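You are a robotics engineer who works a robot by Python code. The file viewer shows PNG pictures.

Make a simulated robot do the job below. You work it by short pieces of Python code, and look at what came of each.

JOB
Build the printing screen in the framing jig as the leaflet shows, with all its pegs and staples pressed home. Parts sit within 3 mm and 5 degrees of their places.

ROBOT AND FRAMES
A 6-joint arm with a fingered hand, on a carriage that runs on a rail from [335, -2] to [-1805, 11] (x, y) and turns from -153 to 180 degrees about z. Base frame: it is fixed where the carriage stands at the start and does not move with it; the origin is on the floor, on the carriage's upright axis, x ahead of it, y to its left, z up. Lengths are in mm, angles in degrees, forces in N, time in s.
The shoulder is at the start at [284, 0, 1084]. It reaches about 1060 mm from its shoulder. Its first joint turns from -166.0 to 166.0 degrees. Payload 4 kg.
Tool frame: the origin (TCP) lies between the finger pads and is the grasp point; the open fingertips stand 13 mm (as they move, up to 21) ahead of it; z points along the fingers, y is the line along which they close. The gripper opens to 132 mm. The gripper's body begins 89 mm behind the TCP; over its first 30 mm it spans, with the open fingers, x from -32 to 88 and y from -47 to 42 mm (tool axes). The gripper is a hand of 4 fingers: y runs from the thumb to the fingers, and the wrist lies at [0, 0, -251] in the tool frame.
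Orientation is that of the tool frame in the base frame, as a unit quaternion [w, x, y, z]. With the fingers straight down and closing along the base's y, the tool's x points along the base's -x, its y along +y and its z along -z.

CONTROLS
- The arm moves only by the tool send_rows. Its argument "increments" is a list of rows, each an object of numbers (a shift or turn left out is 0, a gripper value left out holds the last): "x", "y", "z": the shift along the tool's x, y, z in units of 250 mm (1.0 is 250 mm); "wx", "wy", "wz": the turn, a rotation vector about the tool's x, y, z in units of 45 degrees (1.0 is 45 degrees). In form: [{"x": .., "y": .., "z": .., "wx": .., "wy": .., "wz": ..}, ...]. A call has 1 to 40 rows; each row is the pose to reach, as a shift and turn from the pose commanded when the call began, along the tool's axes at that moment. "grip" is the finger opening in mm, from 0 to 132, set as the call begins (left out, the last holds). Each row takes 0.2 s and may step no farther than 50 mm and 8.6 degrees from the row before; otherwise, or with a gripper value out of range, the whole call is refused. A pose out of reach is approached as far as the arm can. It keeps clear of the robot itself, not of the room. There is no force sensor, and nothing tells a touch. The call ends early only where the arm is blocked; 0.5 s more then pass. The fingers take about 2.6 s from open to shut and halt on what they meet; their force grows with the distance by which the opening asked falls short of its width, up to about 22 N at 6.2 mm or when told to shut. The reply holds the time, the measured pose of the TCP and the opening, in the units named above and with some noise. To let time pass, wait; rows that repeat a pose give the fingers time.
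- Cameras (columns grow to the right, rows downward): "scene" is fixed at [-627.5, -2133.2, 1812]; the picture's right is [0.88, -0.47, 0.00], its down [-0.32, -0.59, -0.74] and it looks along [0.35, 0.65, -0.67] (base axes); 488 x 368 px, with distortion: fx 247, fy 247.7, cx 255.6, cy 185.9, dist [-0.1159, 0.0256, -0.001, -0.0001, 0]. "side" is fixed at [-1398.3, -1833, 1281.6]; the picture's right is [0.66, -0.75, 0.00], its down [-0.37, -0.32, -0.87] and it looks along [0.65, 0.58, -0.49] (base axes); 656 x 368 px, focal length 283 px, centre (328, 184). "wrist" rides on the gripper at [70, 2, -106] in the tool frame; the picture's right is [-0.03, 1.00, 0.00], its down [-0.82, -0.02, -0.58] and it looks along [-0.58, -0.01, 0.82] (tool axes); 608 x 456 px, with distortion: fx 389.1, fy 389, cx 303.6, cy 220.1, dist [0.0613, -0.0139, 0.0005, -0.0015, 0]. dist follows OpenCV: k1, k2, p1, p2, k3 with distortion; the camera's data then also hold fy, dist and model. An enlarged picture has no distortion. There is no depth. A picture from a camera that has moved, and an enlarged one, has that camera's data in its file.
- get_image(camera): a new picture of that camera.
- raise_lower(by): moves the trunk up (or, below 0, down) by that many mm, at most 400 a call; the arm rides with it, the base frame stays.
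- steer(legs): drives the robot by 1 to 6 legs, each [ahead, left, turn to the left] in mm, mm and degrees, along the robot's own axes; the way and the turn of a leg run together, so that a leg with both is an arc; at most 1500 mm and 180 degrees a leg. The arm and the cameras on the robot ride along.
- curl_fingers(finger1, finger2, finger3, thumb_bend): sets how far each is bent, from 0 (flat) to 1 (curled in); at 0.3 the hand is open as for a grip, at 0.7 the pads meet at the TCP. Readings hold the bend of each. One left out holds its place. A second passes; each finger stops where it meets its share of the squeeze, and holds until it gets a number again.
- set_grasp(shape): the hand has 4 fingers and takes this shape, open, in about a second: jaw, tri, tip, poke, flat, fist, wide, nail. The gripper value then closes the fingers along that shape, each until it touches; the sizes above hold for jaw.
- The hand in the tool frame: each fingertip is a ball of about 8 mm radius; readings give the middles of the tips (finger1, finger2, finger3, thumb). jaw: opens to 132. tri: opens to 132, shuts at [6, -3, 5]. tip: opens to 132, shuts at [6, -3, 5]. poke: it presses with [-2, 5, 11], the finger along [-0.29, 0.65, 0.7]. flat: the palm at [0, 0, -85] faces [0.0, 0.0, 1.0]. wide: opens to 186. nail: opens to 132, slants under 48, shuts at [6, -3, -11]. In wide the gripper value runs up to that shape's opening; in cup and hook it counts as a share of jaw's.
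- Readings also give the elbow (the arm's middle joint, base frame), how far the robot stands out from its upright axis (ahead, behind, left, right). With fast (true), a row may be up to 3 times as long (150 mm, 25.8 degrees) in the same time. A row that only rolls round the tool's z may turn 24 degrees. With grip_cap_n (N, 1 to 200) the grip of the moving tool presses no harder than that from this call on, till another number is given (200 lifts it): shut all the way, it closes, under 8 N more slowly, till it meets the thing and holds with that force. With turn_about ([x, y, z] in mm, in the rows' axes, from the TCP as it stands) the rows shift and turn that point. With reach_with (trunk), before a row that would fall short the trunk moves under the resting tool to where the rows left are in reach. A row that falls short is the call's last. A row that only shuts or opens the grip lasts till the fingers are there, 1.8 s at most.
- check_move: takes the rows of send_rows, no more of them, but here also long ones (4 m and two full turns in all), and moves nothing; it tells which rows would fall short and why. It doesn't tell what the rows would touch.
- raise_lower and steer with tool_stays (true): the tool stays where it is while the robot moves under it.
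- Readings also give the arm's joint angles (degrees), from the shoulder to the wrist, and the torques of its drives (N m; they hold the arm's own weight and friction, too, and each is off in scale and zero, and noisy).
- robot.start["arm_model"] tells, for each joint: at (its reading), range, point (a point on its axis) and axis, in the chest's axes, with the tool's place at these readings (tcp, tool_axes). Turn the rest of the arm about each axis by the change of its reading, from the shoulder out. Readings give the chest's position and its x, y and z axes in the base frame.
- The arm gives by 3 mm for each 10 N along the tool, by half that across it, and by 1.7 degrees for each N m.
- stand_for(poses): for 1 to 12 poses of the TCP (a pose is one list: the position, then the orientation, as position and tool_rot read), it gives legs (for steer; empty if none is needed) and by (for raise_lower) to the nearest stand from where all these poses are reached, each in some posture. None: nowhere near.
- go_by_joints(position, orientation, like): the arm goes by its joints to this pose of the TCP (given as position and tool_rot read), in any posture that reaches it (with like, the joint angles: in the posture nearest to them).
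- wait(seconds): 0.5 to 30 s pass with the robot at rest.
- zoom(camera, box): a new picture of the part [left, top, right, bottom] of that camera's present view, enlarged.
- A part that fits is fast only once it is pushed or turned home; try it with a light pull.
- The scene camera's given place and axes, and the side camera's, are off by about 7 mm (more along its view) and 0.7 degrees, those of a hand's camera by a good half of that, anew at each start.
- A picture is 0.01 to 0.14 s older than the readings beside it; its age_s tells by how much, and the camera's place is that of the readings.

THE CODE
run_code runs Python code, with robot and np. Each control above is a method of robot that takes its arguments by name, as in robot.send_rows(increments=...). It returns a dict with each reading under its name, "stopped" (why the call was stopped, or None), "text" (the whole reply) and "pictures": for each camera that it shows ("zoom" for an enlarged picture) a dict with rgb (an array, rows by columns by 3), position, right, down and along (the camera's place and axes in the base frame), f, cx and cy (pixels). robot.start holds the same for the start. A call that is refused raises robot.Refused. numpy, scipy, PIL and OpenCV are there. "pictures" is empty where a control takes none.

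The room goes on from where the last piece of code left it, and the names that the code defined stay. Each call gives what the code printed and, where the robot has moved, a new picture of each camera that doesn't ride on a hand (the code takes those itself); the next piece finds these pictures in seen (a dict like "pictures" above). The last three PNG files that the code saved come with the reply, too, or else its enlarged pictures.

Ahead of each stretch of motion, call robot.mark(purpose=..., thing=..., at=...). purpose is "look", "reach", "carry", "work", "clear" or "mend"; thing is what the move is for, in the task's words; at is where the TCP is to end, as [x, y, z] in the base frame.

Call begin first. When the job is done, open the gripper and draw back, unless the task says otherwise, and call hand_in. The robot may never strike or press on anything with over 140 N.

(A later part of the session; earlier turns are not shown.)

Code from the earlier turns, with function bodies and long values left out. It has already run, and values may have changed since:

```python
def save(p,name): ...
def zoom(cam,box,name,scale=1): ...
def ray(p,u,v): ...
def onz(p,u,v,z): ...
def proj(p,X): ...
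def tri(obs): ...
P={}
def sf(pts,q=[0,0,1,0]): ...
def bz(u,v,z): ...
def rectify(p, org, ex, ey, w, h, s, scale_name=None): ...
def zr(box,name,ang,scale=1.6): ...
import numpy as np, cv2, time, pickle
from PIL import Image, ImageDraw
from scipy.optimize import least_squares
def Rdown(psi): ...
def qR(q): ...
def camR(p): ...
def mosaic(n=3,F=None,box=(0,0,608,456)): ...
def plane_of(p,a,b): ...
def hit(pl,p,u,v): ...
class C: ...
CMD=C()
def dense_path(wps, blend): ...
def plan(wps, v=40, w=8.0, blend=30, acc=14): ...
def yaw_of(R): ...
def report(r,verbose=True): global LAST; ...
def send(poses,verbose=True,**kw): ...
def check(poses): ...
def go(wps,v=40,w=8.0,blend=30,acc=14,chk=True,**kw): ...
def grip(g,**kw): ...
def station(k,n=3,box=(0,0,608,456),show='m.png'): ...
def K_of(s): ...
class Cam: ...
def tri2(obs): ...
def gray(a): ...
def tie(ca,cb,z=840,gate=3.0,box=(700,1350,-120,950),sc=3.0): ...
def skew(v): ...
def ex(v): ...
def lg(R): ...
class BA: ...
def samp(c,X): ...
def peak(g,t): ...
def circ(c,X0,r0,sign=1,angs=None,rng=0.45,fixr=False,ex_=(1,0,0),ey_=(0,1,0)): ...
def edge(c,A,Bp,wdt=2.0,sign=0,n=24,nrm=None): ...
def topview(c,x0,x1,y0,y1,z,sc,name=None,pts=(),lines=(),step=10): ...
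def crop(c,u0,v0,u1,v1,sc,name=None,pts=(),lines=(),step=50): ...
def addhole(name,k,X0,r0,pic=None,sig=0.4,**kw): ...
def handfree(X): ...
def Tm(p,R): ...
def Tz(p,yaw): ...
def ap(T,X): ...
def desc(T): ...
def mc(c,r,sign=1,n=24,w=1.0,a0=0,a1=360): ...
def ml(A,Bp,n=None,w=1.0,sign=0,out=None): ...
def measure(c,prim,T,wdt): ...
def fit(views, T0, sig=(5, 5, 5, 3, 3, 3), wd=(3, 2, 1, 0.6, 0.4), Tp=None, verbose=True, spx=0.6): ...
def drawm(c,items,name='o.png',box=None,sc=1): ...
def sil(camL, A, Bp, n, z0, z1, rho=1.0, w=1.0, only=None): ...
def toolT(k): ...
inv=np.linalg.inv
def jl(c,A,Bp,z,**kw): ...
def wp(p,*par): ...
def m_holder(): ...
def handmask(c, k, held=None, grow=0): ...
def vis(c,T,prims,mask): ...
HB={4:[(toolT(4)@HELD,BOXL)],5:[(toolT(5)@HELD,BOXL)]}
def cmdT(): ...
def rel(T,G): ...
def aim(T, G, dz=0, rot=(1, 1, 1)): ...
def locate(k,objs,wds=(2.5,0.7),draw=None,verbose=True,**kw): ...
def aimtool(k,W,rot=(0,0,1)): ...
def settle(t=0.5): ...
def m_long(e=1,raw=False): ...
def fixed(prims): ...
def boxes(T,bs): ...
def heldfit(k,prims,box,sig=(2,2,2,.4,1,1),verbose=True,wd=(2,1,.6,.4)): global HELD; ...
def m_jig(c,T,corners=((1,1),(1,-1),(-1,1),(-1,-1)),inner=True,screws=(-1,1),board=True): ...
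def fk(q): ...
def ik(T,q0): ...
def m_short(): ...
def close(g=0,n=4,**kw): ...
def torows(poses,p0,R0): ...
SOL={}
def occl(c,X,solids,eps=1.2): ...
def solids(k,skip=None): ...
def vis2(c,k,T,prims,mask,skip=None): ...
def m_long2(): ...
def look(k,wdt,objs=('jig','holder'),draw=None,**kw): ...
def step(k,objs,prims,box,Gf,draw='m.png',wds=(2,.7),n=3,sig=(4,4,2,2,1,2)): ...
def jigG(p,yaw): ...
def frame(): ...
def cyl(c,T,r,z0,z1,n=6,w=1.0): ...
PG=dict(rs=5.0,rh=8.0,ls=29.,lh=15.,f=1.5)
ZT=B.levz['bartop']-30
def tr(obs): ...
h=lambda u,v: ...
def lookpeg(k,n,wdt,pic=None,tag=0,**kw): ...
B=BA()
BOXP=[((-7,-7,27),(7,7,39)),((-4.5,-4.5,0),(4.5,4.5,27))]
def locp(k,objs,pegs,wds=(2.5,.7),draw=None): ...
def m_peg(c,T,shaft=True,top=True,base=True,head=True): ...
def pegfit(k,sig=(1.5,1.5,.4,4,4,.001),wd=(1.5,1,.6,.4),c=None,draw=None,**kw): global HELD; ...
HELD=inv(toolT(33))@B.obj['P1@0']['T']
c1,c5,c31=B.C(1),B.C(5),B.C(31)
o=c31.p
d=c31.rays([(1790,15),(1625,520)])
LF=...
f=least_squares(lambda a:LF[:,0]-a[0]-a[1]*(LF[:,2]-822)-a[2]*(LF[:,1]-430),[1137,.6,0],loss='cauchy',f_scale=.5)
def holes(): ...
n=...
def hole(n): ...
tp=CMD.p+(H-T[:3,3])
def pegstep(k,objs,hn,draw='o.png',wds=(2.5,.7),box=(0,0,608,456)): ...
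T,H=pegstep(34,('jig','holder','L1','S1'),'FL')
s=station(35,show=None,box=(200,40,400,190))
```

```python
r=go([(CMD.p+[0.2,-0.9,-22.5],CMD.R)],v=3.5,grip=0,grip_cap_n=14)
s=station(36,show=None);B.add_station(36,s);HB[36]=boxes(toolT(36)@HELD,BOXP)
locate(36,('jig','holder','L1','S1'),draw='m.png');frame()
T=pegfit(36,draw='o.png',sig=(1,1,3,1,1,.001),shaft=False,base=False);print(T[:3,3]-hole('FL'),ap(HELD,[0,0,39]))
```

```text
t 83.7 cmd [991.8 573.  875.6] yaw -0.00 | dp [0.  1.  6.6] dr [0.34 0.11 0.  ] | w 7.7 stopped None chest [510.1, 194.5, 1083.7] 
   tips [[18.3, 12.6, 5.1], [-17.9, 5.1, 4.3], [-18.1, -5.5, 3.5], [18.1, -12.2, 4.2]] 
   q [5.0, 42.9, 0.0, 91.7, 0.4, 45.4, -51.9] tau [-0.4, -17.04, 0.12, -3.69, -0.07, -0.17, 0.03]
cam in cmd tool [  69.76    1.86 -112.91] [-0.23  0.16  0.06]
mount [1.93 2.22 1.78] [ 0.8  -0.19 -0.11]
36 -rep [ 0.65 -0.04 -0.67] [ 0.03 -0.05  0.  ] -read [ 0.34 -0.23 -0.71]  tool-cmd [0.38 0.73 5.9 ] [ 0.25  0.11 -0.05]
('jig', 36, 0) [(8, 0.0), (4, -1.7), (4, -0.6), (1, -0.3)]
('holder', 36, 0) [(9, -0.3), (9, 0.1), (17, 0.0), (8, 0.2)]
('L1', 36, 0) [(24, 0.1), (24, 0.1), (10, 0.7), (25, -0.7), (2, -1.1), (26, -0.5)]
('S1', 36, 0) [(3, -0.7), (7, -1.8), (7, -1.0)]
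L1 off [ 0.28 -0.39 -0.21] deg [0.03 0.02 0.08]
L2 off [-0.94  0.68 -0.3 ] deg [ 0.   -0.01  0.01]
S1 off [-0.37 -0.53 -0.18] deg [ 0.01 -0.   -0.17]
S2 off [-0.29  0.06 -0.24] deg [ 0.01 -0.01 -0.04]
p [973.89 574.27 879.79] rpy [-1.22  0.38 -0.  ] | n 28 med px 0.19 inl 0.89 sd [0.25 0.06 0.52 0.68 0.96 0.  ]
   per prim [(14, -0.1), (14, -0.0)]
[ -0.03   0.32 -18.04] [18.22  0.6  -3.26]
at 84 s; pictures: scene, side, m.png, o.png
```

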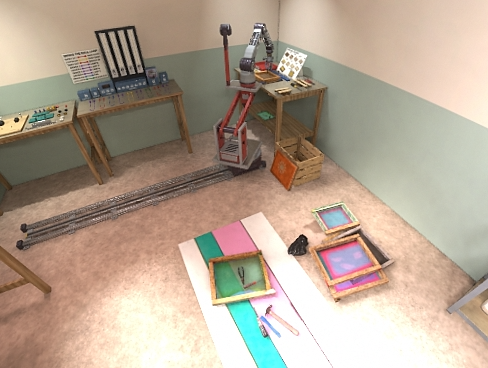

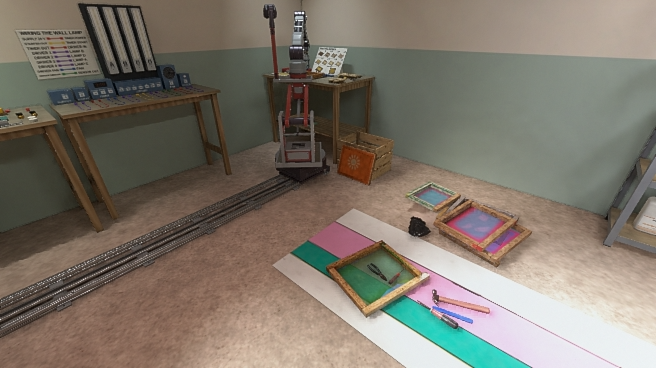

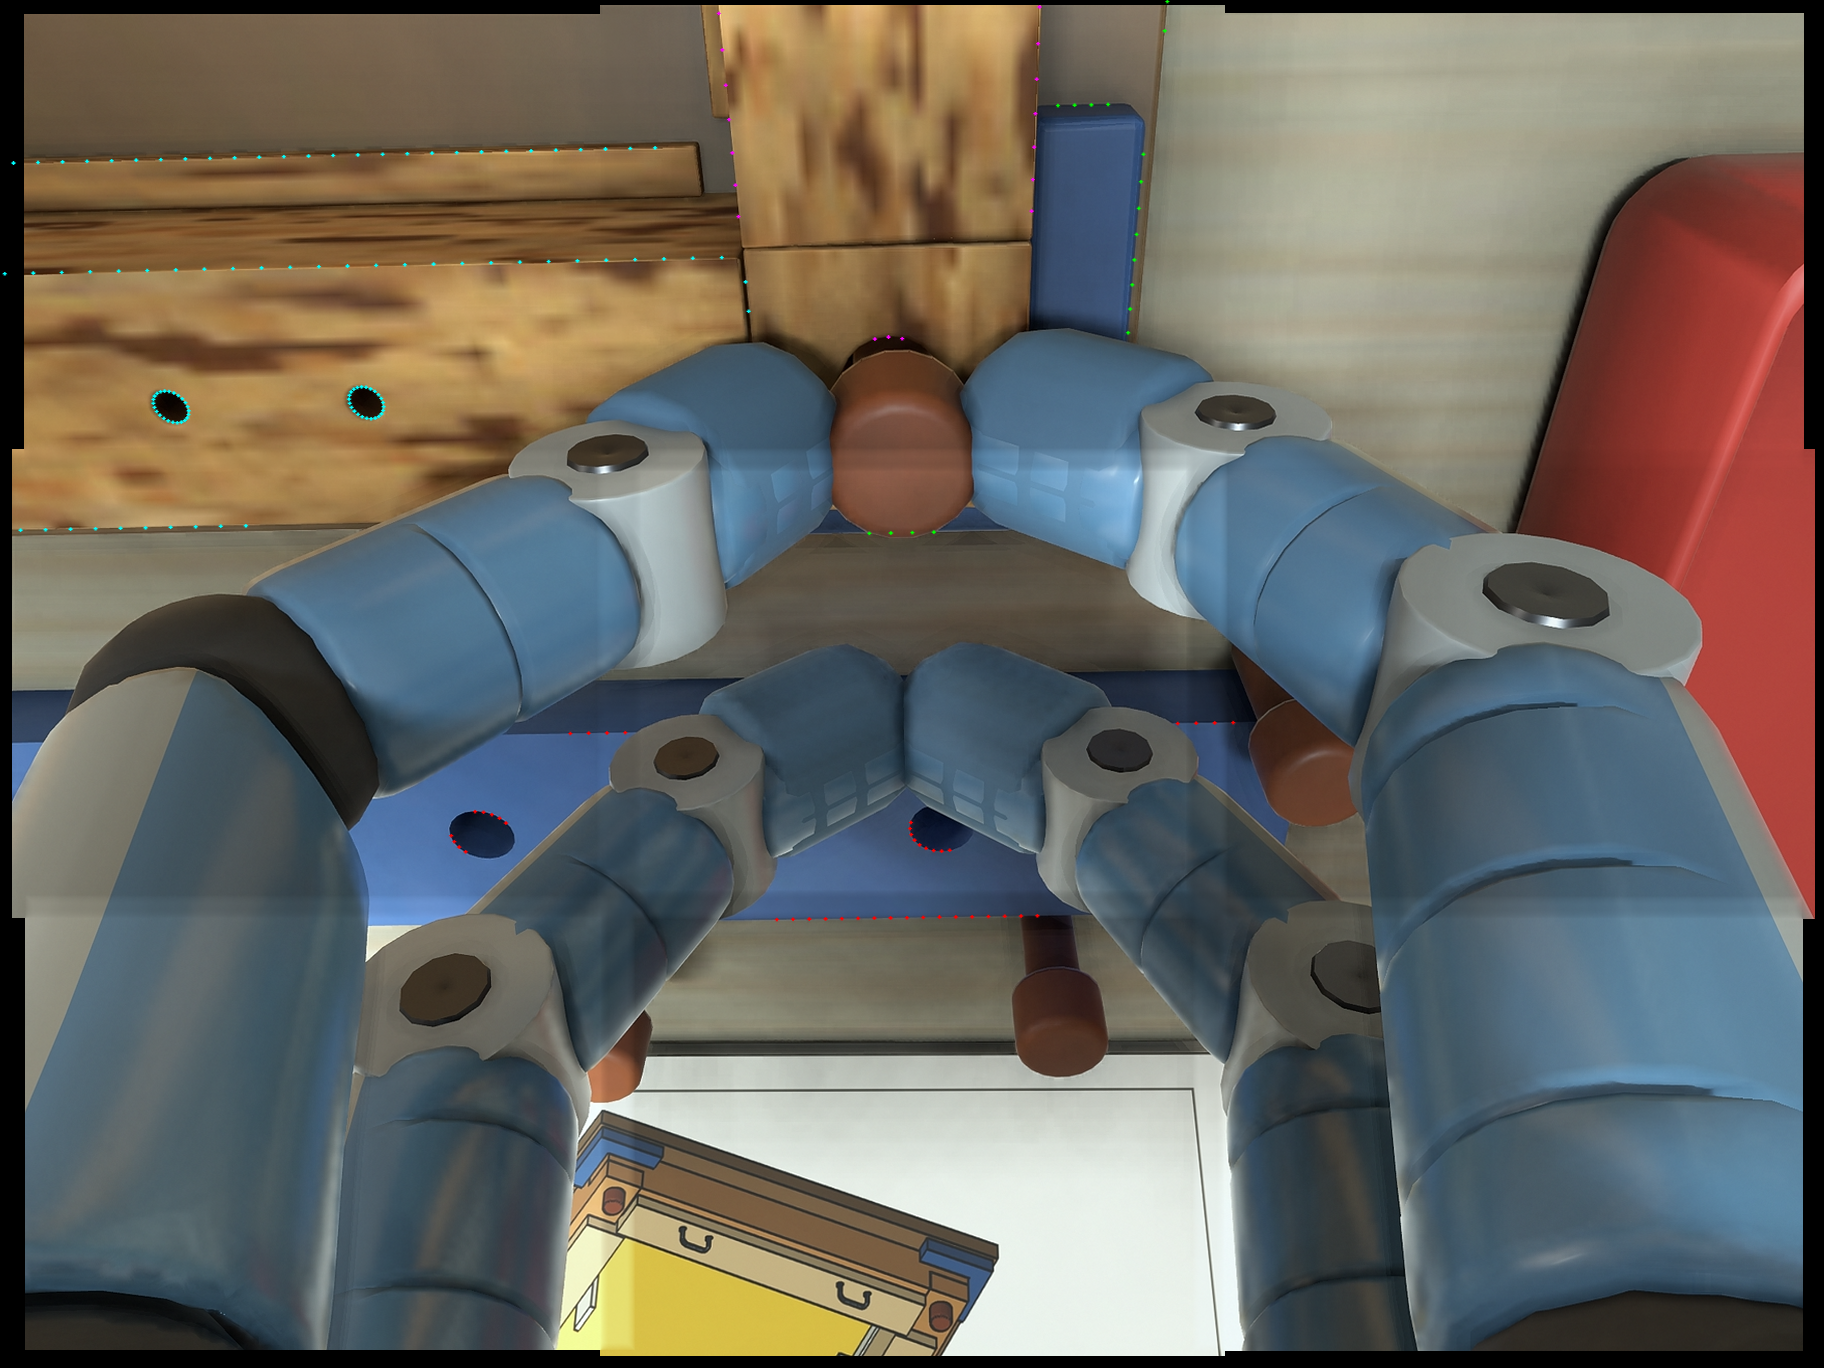

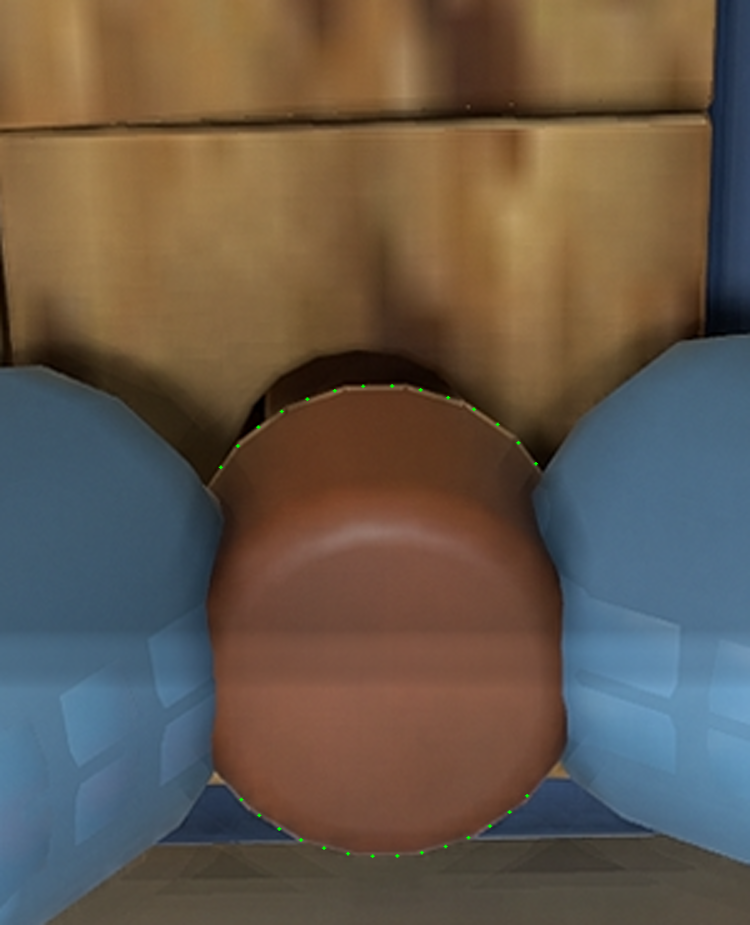

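```python
robot.mark(purpose='work',thing='first peg',at=[991.8,574,886])
p0=CMD.p.copy();R0=CMD.R.copy()
r=send([(p0+[0,0.4,dz],R0) for dz in (3,6,7,10,16,22,26,27)],grip=26)
s=station(37,show=None);B.add_station(37,s)
B.obj['P1']=dict(T=Tz(T[:3,3],0),yaw0=True,sl=1.0)
SOL['P1']=(BOXP,37,1e9)
locate(37,('jig','holder','L1','S1'),draw=None,verbose=False)
def headfit(k,T0,draw='o.png',c=None,shaft=False):
    c=c or B.C(k);mk=handmask(c,k,None,grow=-3);O=Tz([0,0,34],0)
    pr=vis(c,T0,fixed(m_peg(c,T0,shaft=False,base=False)),mk);pr=[dict(p,X=p['X']-[0,0,34]) for p in pr]
    T=fit([(c,pr)],T0@O,sig=(.4,.4,6,.5,.5,.001),wd=(2.5,1.5,1,.6,.4),verbose=2)@inv(O)
    if draw:
        u=c.proj(ap(T,[0,0,30]))[0].astype(int);drawm(c,[(T@O,pr)],draw,box=(max(0,u[0]-200),max(0,u[1]-170),u[0]+200,u[1]+170),sc=2.5)
    return T
Tp=headfit(37,Tz(T[:3,3],0));print('depth',Tp[:3,3]-hole('FL'),'top in tool',ap(inv(toolT(37))@Tp,[0,0,39]))
```

```text
t 85.7 cmd [991.8 573.4 902.6] yaw -0.00 | dp [-0.5  0.4 -0.6] dr [ 0.   -0.11 -0.11] | w 26.1 stopped None chest [510.4, 194.8, 1083.6] 
   tips [[17.7, 20.6, 6.4], [-18.4, 20.1, 6.2], [-17.4, -20.6, 5.3], [18.1, -21.4, 4.5]] 
   q [4.9, 40.9, 0.0, 91.7, 0.0, 47.2, -51.6] tau [-1.26, -25.07, 0.06, -7.07, -0.01, 0.05, 0.1]
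cam in cmd tool [  70.26   -0.24 -106.11] [-0.05 -0.12  0.1 ]
p [973.92 573.79 879.05] rpy [-0.1  -0.02  0.  ] | n 40 med px 0.43 inl 0.90 sd [0.17 0.05 0.44 0.44 0.46 0.  ]
   per prim [(6, 0.1), (6, 1.3), (14, -0.0), (14, 0.0)]
depth [  0.22   0.5  -18.83] top in tool [17.54  1.07 17.8 ]
at 86 s; pictures: scene, side, o.png
```

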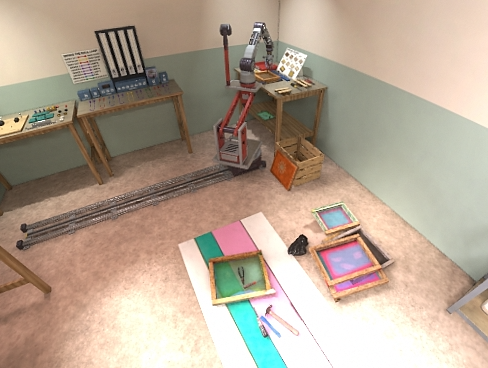

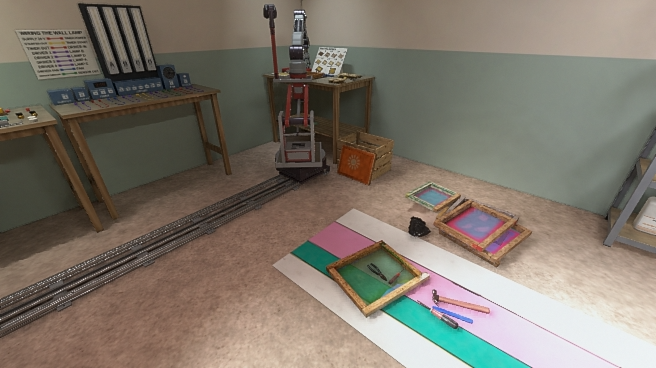

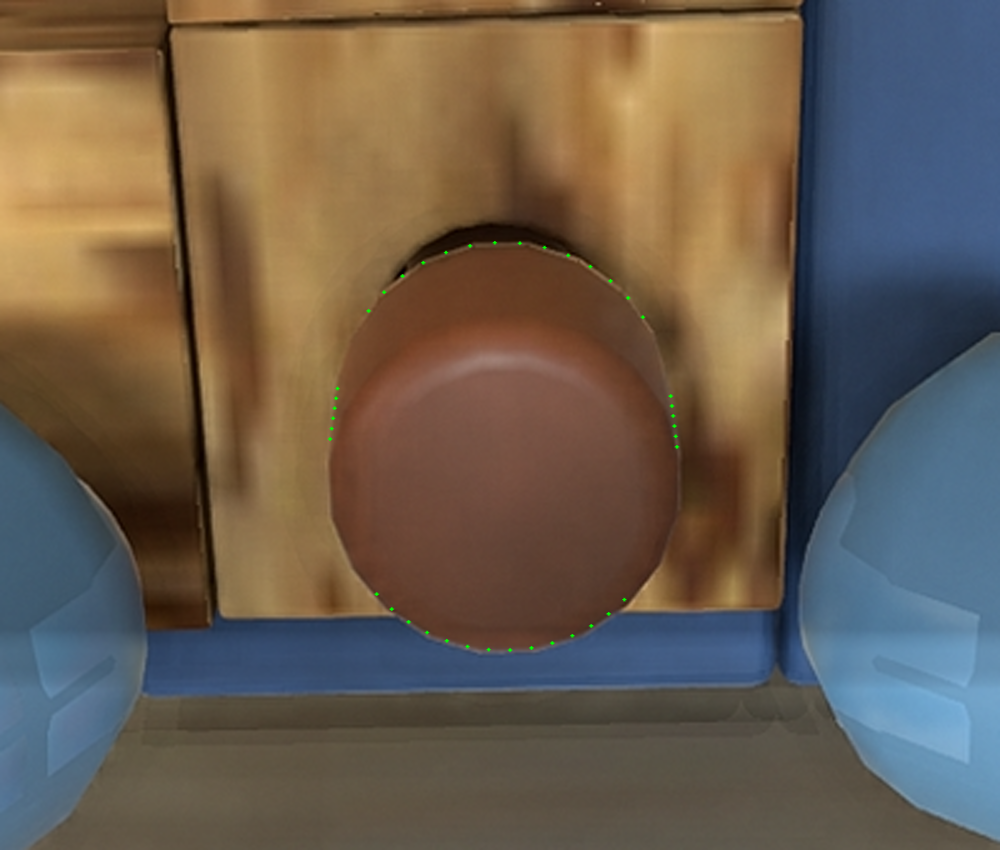

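```python
r=grip(0,grip_cap_n=200)
r=go([(CMD.p+[0.3,0.8,-26],CMD.R)],v=3.5)
s=station(38,show='m.png');B.add_station(38,s)
SOL['P1']=(BOXP,37,1e9)
locate(38,('jig','holder','L1','S1'),draw=None)
print(toolT(38)[:3,3],CMD.p)
```

```text
t 87.2 cmd [991.8 573.4 902.6] yaw -0.00 | dp [-0.5  0.5 -0.8] dr [ 0.   -0.11 -0.11] | w 0.0 stopped None chest [510.5, 194.8, 1083.5] 
   tips [[18.1, 5.0, 6.3], [-17.8, 4.5, 5.0], [-17.9, -6.1, 3.6], [18.5, -5.0, 4.7]] 
   q [4.9, 41.0, 0.0, 91.7, 0.0, 47.2, -51.6] tau [-0.93, -25.24, -0.02, -7.49, -0.02, 0.1, 0.07]
t 89.1 cmd [992.1 574.2 876.6] yaw -0.00 | dp [-0.7 -0.9 11.6] dr [0.23 0.23 0.  ] | w 0.0 stopped None chest [509.9, 194.0, 1083.8] 
   tips [[18.0, 4.1, 3.8], [-17.6, 3.9, 5.5], [-17.9, -6.1, 3.6], [18.5, -5.0, 4.7]] 
   q [5.0, 42.5, 0.0, 91.4, 0.4, 46.2, -52.0] tau [-1.99, -11.44, 0.19, -1.93, 0.38, -0.93, 0.11]
cam in cmd tool [  68.46   -0.34 -118.41] [-0.29  0.19  0.07]
mount [1.94 2.2  1.77] [ 0.8  -0.2  -0.11]
38 -rep [-0.9   0.64 -1.08] [-0.03  0.01  0.06] -read [ 0.63  0.23 -0.73]  tool-cmd [-0.03 -0.71 10.88] [ 0.26  0.2  -0.  ]
('jig', 38, 0) [(10, -0.2), (4, -1.0), (17, 0.7)]
('holder', 38, 0) [(14, -0.1), (5, -0.0)]
('L1', 38, 0) [(24, 0.1), (24, 0.1), (15, 0.5), (27, -0.8), (3, -0.3), (28, -0.0)]
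('S1', 38, 0) [None, (6, -1.1), (7, 0.1)]
[992.03 573.53 887.47] [992.06 574.24 876.59]
at 89 s; pictures: scene, side, m.png
```

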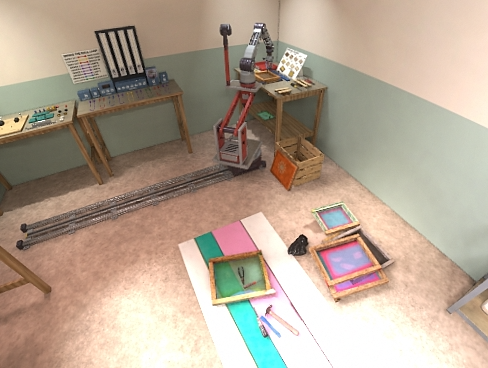

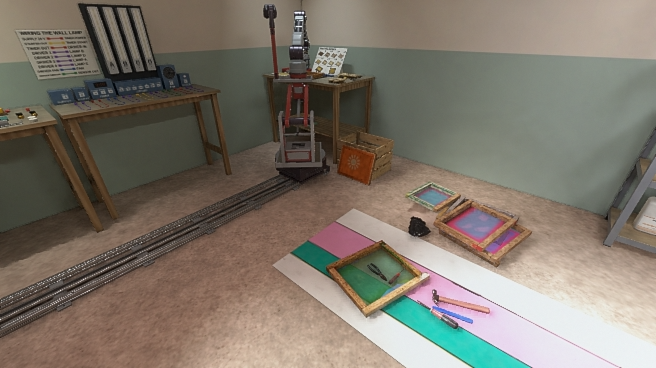

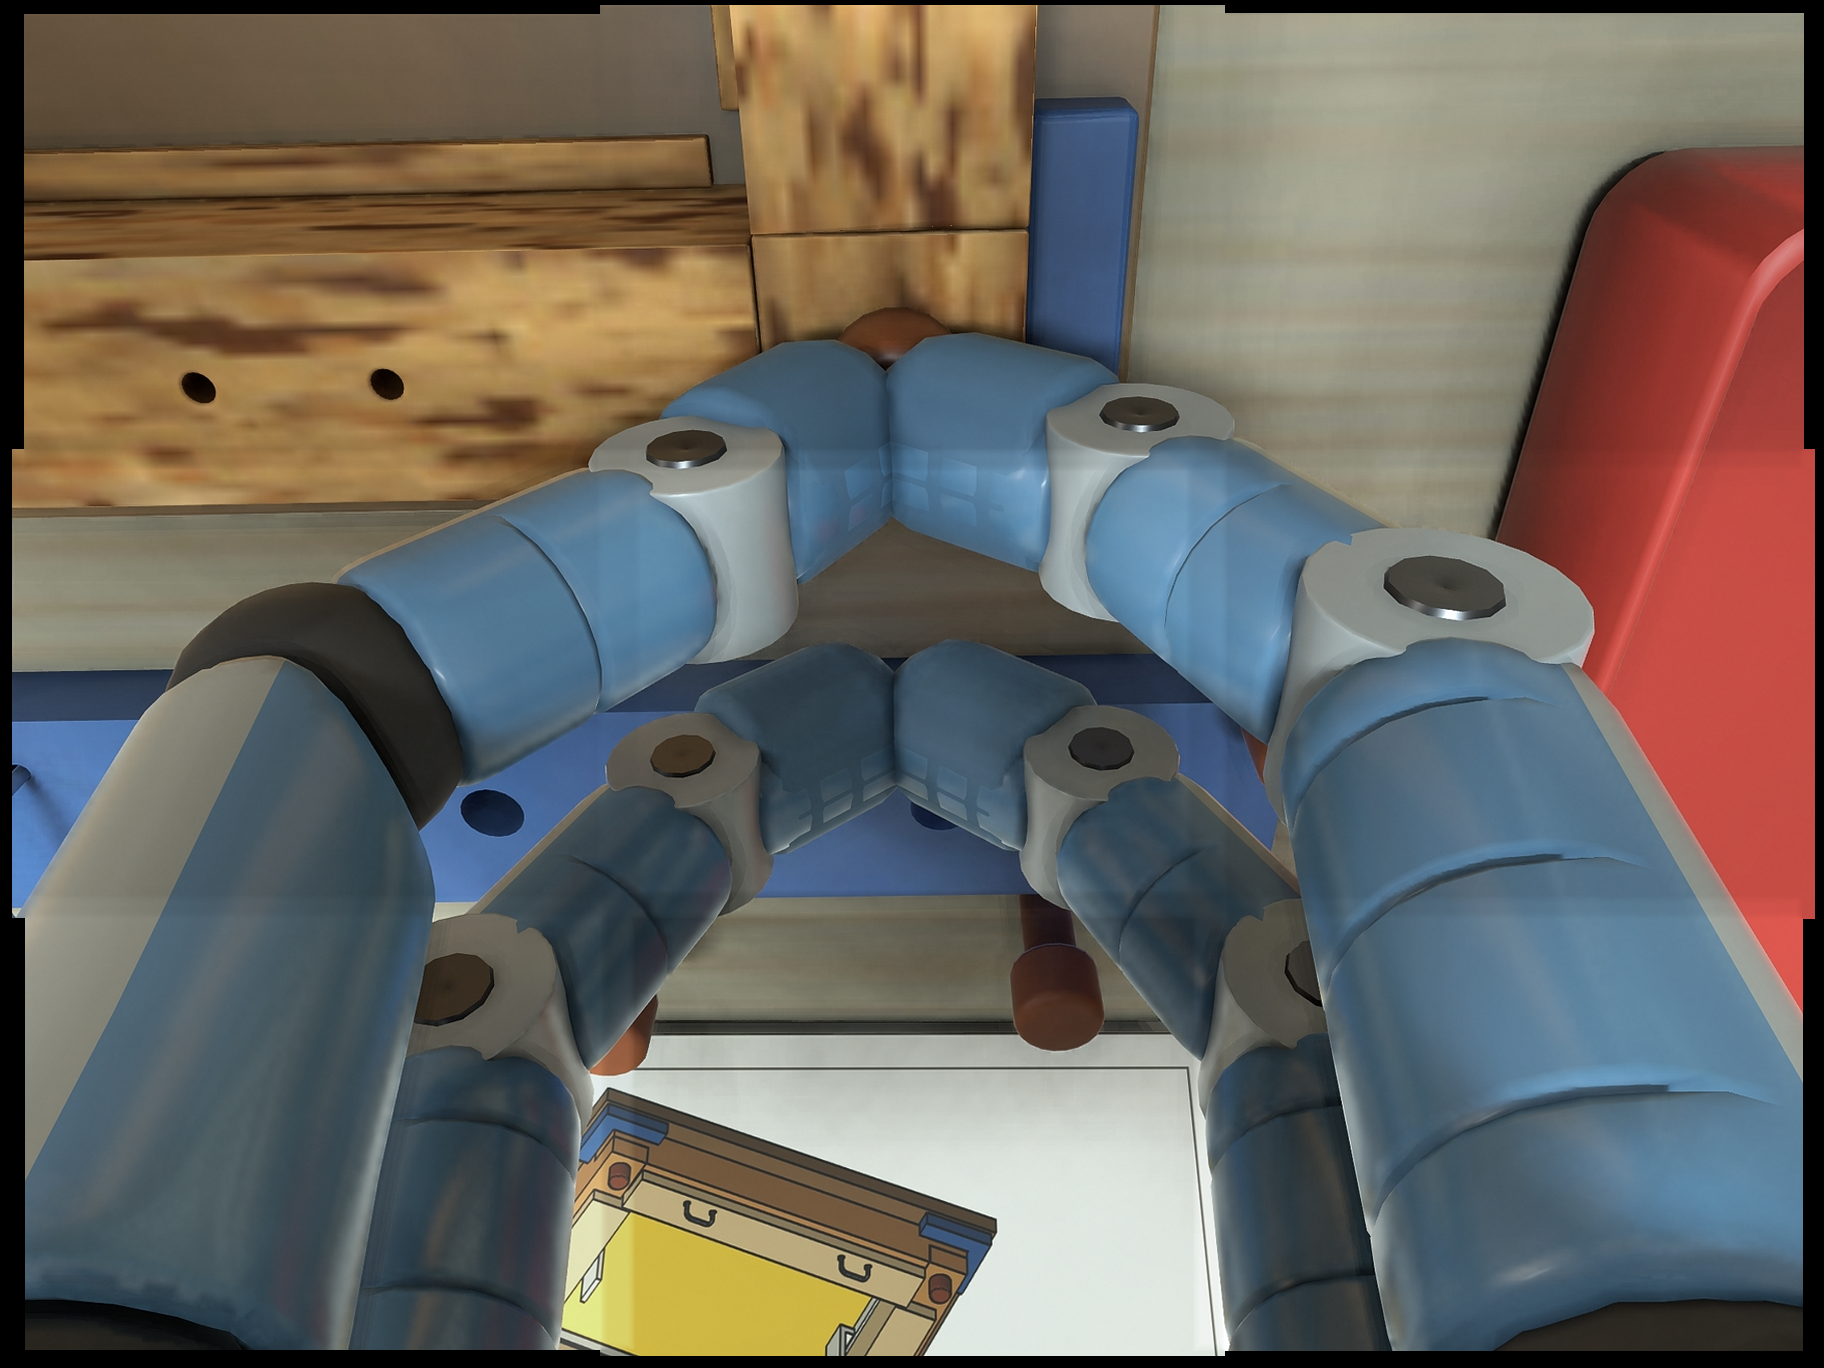

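```python
def headz(k,X,draw='o.png',c=None):
    c=c or B.C(k);best=None;out=[]
    for dz in (0,2,4,6,8):
        T0=Tz([X[0],X[1],B.levz['bartop']+12-27.1+dz],0);pr=fixed(m_peg(c,T0,shaft=False,base=False,top=False,head=False))
        o=ap(inv(T0),c.p);a0=np.degrees(np.arctan2(o[1],o[0]));pr=[mc((0,0,PG['ls']+.2),PG['rh']-.05,sign=0,n=14,a0=a0-38,a1=a0+38)]
        T=fit([(c,pr)],T0,sig=(.02,.5,6,.01,.01,.001),wd=(1,.6,.4),verbose=False);out.append(round(T[2,3]+27.1-B.levz['bartop']-12,2))
        if best is None: best=T
    print('gap under head',out)
    u=c.proj(ap(best,[0,0,30]))[0].astype(int);drawm(c,[(best,pr)],draw,box=(max(0,u[0]-150),max(0,u[1]-130),u[0]+150,u[1]+60),sc=3.5)
headz(38,Tp[:3,3])
```

```text
gap under head [np.float64(0.64), np.float64(0.65), np.float64(0.65), np.float64(7.64), np.float64(9.16)]
at 89 s; pictures: o.png
```

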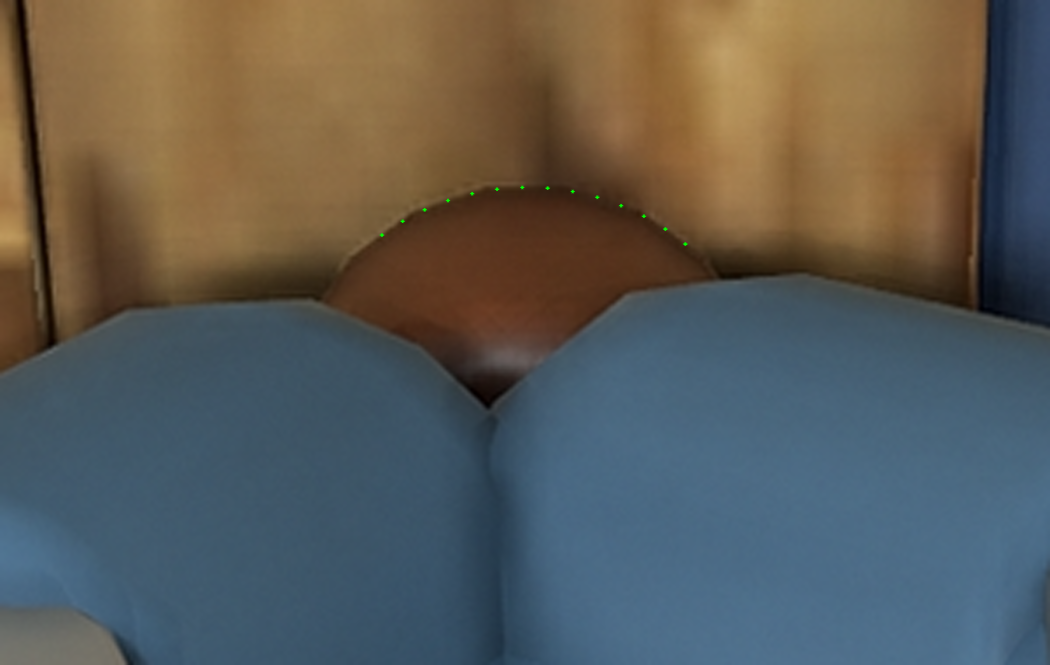

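```python
r=go([(CMD.p+[0,0,-7],CMD.R)],v=3)
s=station(39,show=None);B.add_station(39,s)
locate(39,('jig','holder','L1','S1'),draw=None,verbose=False)
print(toolT(39)[:3,3],CMD.p);headz(39,Tp[:3,3])
```

```text
t 89.9 cmd [992.1 574.2 869.6] yaw -0.00 | dp [ 0.2  1.8 16.5] dr [0.11 0.69 0.  ] | w 0.0 stopped None chest [509.5, 193.7, 1084.0] 
   tips [[18.0, 4.1, 3.8], [-17.6, 3.9, 5.5], [-17.9, -6.1, 3.6], [18.2, -4.2, 4.6]] 
   q [5.1, 43.0, 0.0, 90.7, 0.7, 46.7, -52.3] tau [-2.51, -2.28, 0.02, 1.34, 0.19, -1.92, 0.18]
cam in cmd tool [  67.76    1.26 -124.61] [-0.24  0.65 -0.07]
[992.15 574.15 887.42] [992.06 574.24 869.59]
gap under head [np.float64(0.82), np.float64(0.82), np.float64(0.82), np.float64(3.0), np.float64(8.68)]
at 90 s; pictures: scene, side, o.png
```

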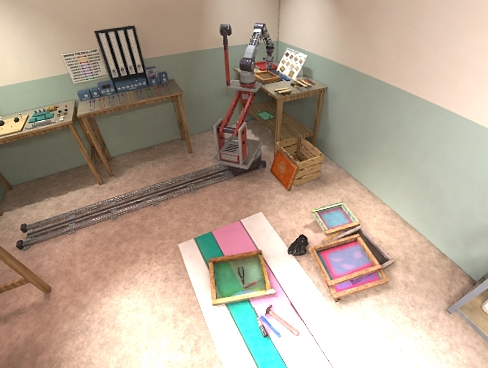

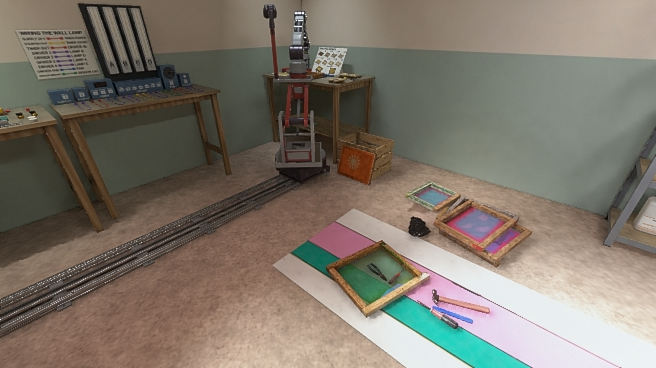

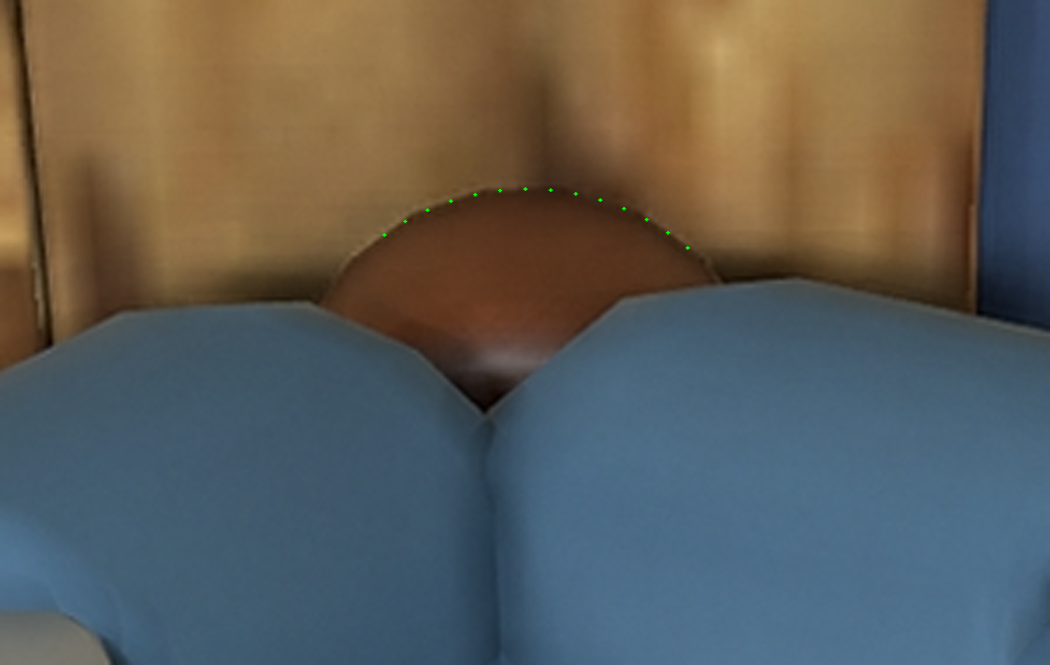

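```python
B.obj['P1']=dict(T=Tz([Tp[0,3],Tp[1,3],B.levz['bartop']+12-27.1],0),yaw0=True,sl=0.3)
EM=np.array([0.1,-0.3,-0.5])
def pinchpose(X,psi,ztop):
    R=Rdown(psi);return np.array([X[0],X[1],ztop-0.3])-R[:,0]*18,R
X=B.obj['P4@0']['T'][:3,3];p,R=pinchpose(X,-90,X[2]+39);p=p-EM
robot.mark(purpose='clear',thing='first peg',at=[992,574,900])
r=go([(CMD.p+[0,0,24],CMD.R)],v=12,verbose=False)
robot.mark(purpose='reach',thing='second peg',at=list(p.round(1)))
r=go([(CMD.p+[8,0,30],Rdown(-10)),(p+[0,0,62],R),(p,R)],v=[20,25,12],blend=20,grip=32)
def pegpre(k,n,objs=('jig','holder')):
    s=station(k,show=None);B.add_station(k,s)
    c=B.C(k);T0=B.obj[n]['T']
    for wdt in (2.5,.7):
        look(k,wdt,objs,draw='m.png');lookpeg(k,n,wdt);B.solve(it=7,verbose=False)
    B.show([k]);B.eshow([k]);e=ap(inv(toolT(k))@B.obj[n]['T'],[0,0,39]);print('head top in tool',e.round(2));return e
e=pegpre(40,'P4@0')
```

```text
t 94.9 cmd [1094.   580.5  861. ] yaw -90.00 | dp [ 0.6 -0.5 -0.2] dr [-0.    0.16  0.32] | w 32.1 stopped None chest [510.1, 193.0, 1084.9] 
   tips [[17.5, 23.8, 5.4], [-18.1, 23.9, 4.6], [-17.7, -23.7, 5.4], [18.5, -23.0, 4.5]] 
   q [9.7, 54.9, 0.0, 70.2, 0.0, 55.1, 33.3] tau [-0.74, -29.66, -0.04, -7.55, 0.0, 0.0, 0.09]
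cam in cmd tool [  68.17    3.14 -105.49] [ 0.16 -0.05 -0.26]
40 -rep [-1.06  0.81  0.23] [-0.02  0.01  0.01] -read [-0.03 -0.33 -0.18]  tool-cmd [ 0.61 -0.86 -0.39] [-0.07  0.16  0.27]
('jig', 40, 0) [(3, -2.0), (7, 0.6)]
('holder', 40, 0) [(24, -0.3), (24, -0.8), (83, 0.1), (60, -0.1)]
('P4@0', 40, 0) [(6, 0.9), (6, -0.0), (6, -0.0), (6, 0.0), (14, -0.5), (14, -0.3), (14, 0.0)]
head top in tool [18.3  -0.37 -0.25]
at 95 s; pictures: scene, side, m.png
```

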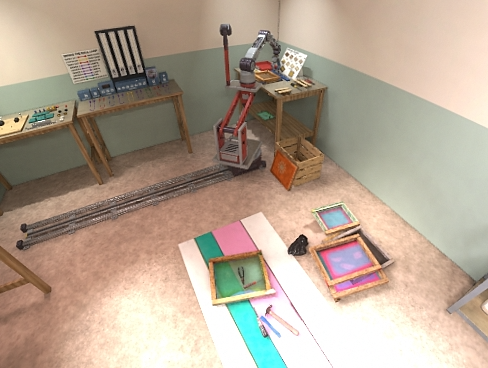

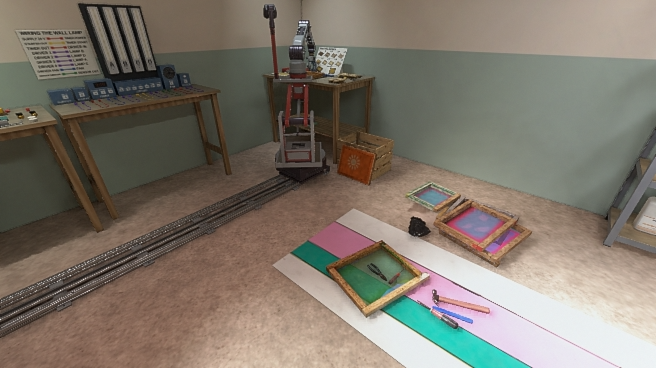

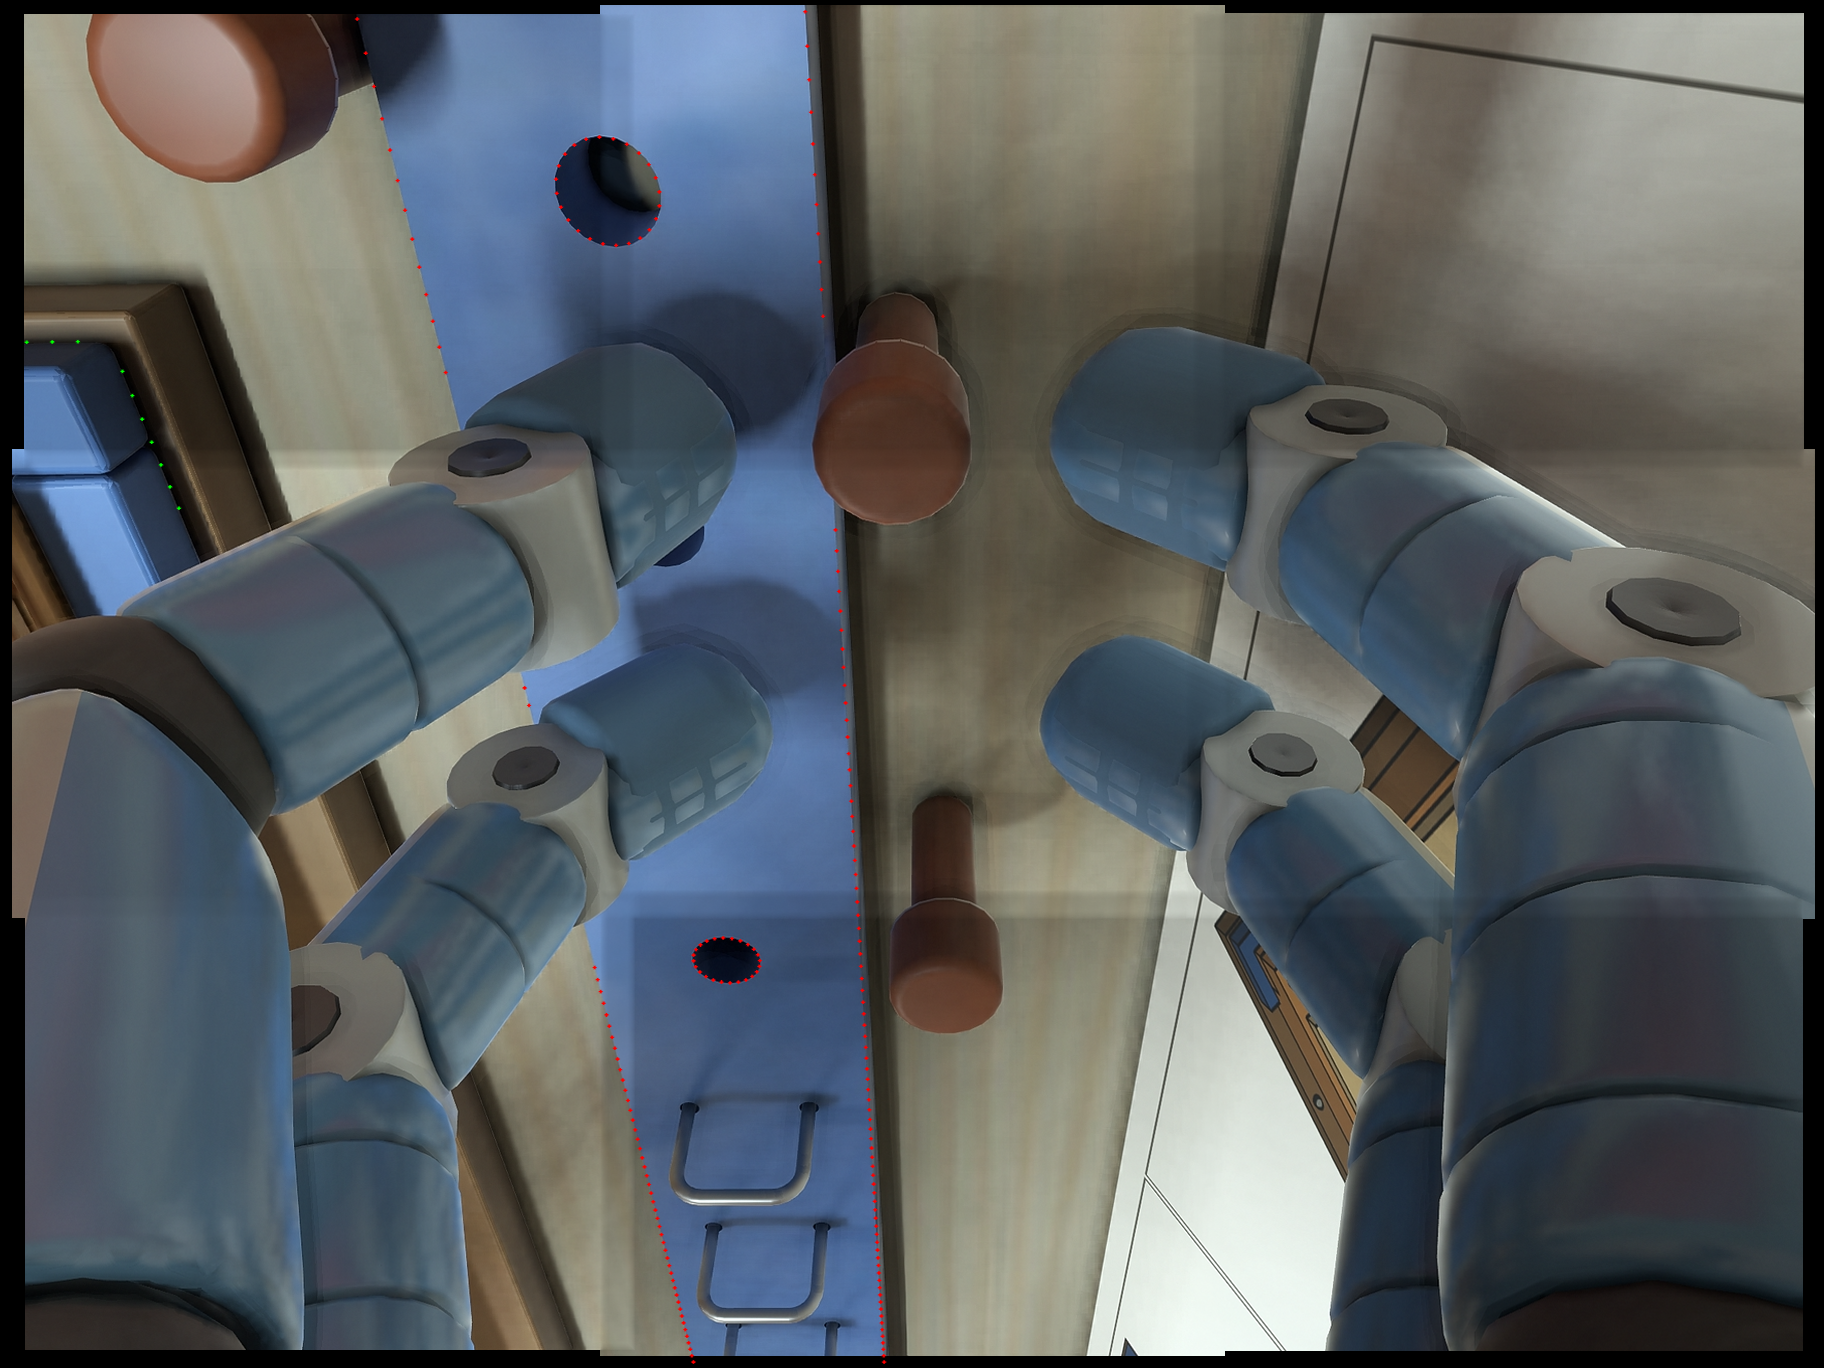

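```python
P['st40']=zoom('wrist',[205,352,306,428],'z1.png',1.5)
lookpeg(40,'P3@0',1.2);B.solve(it=5,verbose=False)
def pegpick(k,n):
    global HELD
    r=close(0,n=4,grip_cap_n=7)
    s=station(k,show=None,box=(200,40,400,190));B.add_station(k,s)
    B.cam[k]['p']=B.cam[k-1]['p'].copy();B.cam[k]['R']=B.cam[k-1]['R'].copy()
    SOL[n]=(BOXP,0,k-1);HELD=inv(toolT(k))@B.obj[n]['T']
    T=pegfit(k,draw='o.png');print(desc(T),ap(HELD,[0,0,39]));B.cam.pop(k);return T
T=pegpick(41,'P4@0')
def pegcarry(hn,name,psi,via=None,lift=66):
    H=hole(hn);R=Rdown(psi);tp=H-R@HELD[:3,3]-EM
    robot.mark(purpose='carry',thing=name,at=list((tp-[0,0,18]).round(1)))
    wps=[(CMD.p+[0,0,lift],CMD.R)]+(via or [])+[(tp+[0,0,36],R),(tp+[0,0,5.5],R)]
    return go(wps,v=[18]+[36]*(len(wps)-2)+[10],blend=20)
if np.degrees(np.arccos(T[2,2]))<4:
    pegcarry('NL','second peg',-90,lift=78)
    T,H=pegstep(42,('jig','L2','S1'),'NL')
```

```text
t 96.6 cmd [1094.   580.5  861. ] yaw -90.00 | dp [ 0.7  0.3 -0.4] dr [-0.    0.16  0.32] | w 8.4 stopped None chest [510.1, 193.0, 1084.8] 
   tips [[17.9, 13.3, 5.0], [-18.0, 6.4, 3.5], [-16.9, -5.7, 3.7], [17.3, -13.6, 5.5]] 
   q [9.7, 54.9, 0.0, 70.3, 0.0, 54.9, 33.3] tau [-0.96, -29.34, 0.05, -8.11, -0.01, 0.1, 0.08]
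cam in cmd tool [  68.67    2.34 -105.69] [ 0.01 -0.18 -0.26]
p [1094.    598.    856.48] rpy [ 0.34 -1.07 -0.  ] | n 54 med px 0.36 inl 0.96 sd [0.08 0.15 0.31 0.17 0.17 0.  ]
   per prim [(6, -0.2), (6, -0.6), (14, -0.4), (14, -0.9), (14, 0.1)]
p [1094.63  598.2   822.49] rpy [ 0.34 -1.07 -0.  ] [18.29 -0.6  -0.84]
t 100.5 cmd [762.9 557.1 908. ] yaw -90.00 | dp [-1.  -2.1  0.6] dr [-0.    0.16  0.32] | w 8.4 stopped None chest [510.1, 193.0, 1084.9] 
   tips [[17.9, 13.3, 5.0], [-18.0, 6.4, 3.5], [-16.9, -5.7, 3.7], [17.3, -13.6, 5.5]] 
   q [-11.9, 23.7, 0.0, 124.1, 0.0, 32.3, 54.8] tau [-0.65, -16.82, 0.06, -5.65, 0.06, -0.05, 0.04]
cam in cmd tool [  66.81    1.47 -106.42] [ 0.09 -0.03 -0.31]
mount [1.89 2.27 1.79] [ 0.8  -0.19 -0.09]
42 -rep [-0.12 -0.06 -0.32] [-0.01 -0.02 -0.03] -read [ 1.1  -0.95 -0.67]  tool-cmd [ 0.06 -3.04 -0.04] [-0.05  0.06  0.27]
('jig', 42, 0) [(12, 4.7), (13, -0.2), (4, 1.0), (9, 0.4), (2, 1.7), (16, -0.1), (3, -0.4), (10, -3.3), (37, 2.3)]
('L2', 42, 0) [(24, 0.0), (24, -0.1), (54, 0.4), (54, -0.3), (42, -0.3)]
('S1', 42, 0) [None, (24, 0.1), (14, 2.1), (30, 0.6), (22, -0.2), (6, 3.2)]
p [762.36 572.29 903.52] rpy [ 0.47 -2.01 -0.01] | n 54 med px 0.46 inl 0.96 sd [0.06 0.15 0.3  0.17 0.15 0.  ]
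   per prim [(6, -0.4), (6, 0.4), (14, 0.2), (14, 0.7), (14, -0.0)]
base-hole [ 0.24 -2.55  5.8 ] vs upper [-0.17 -2.45  5.65] top in tool [18.2  -0.73 -0.6 ]
at 100 s; pictures: scene, side, z1.png, m.png, o.png
```

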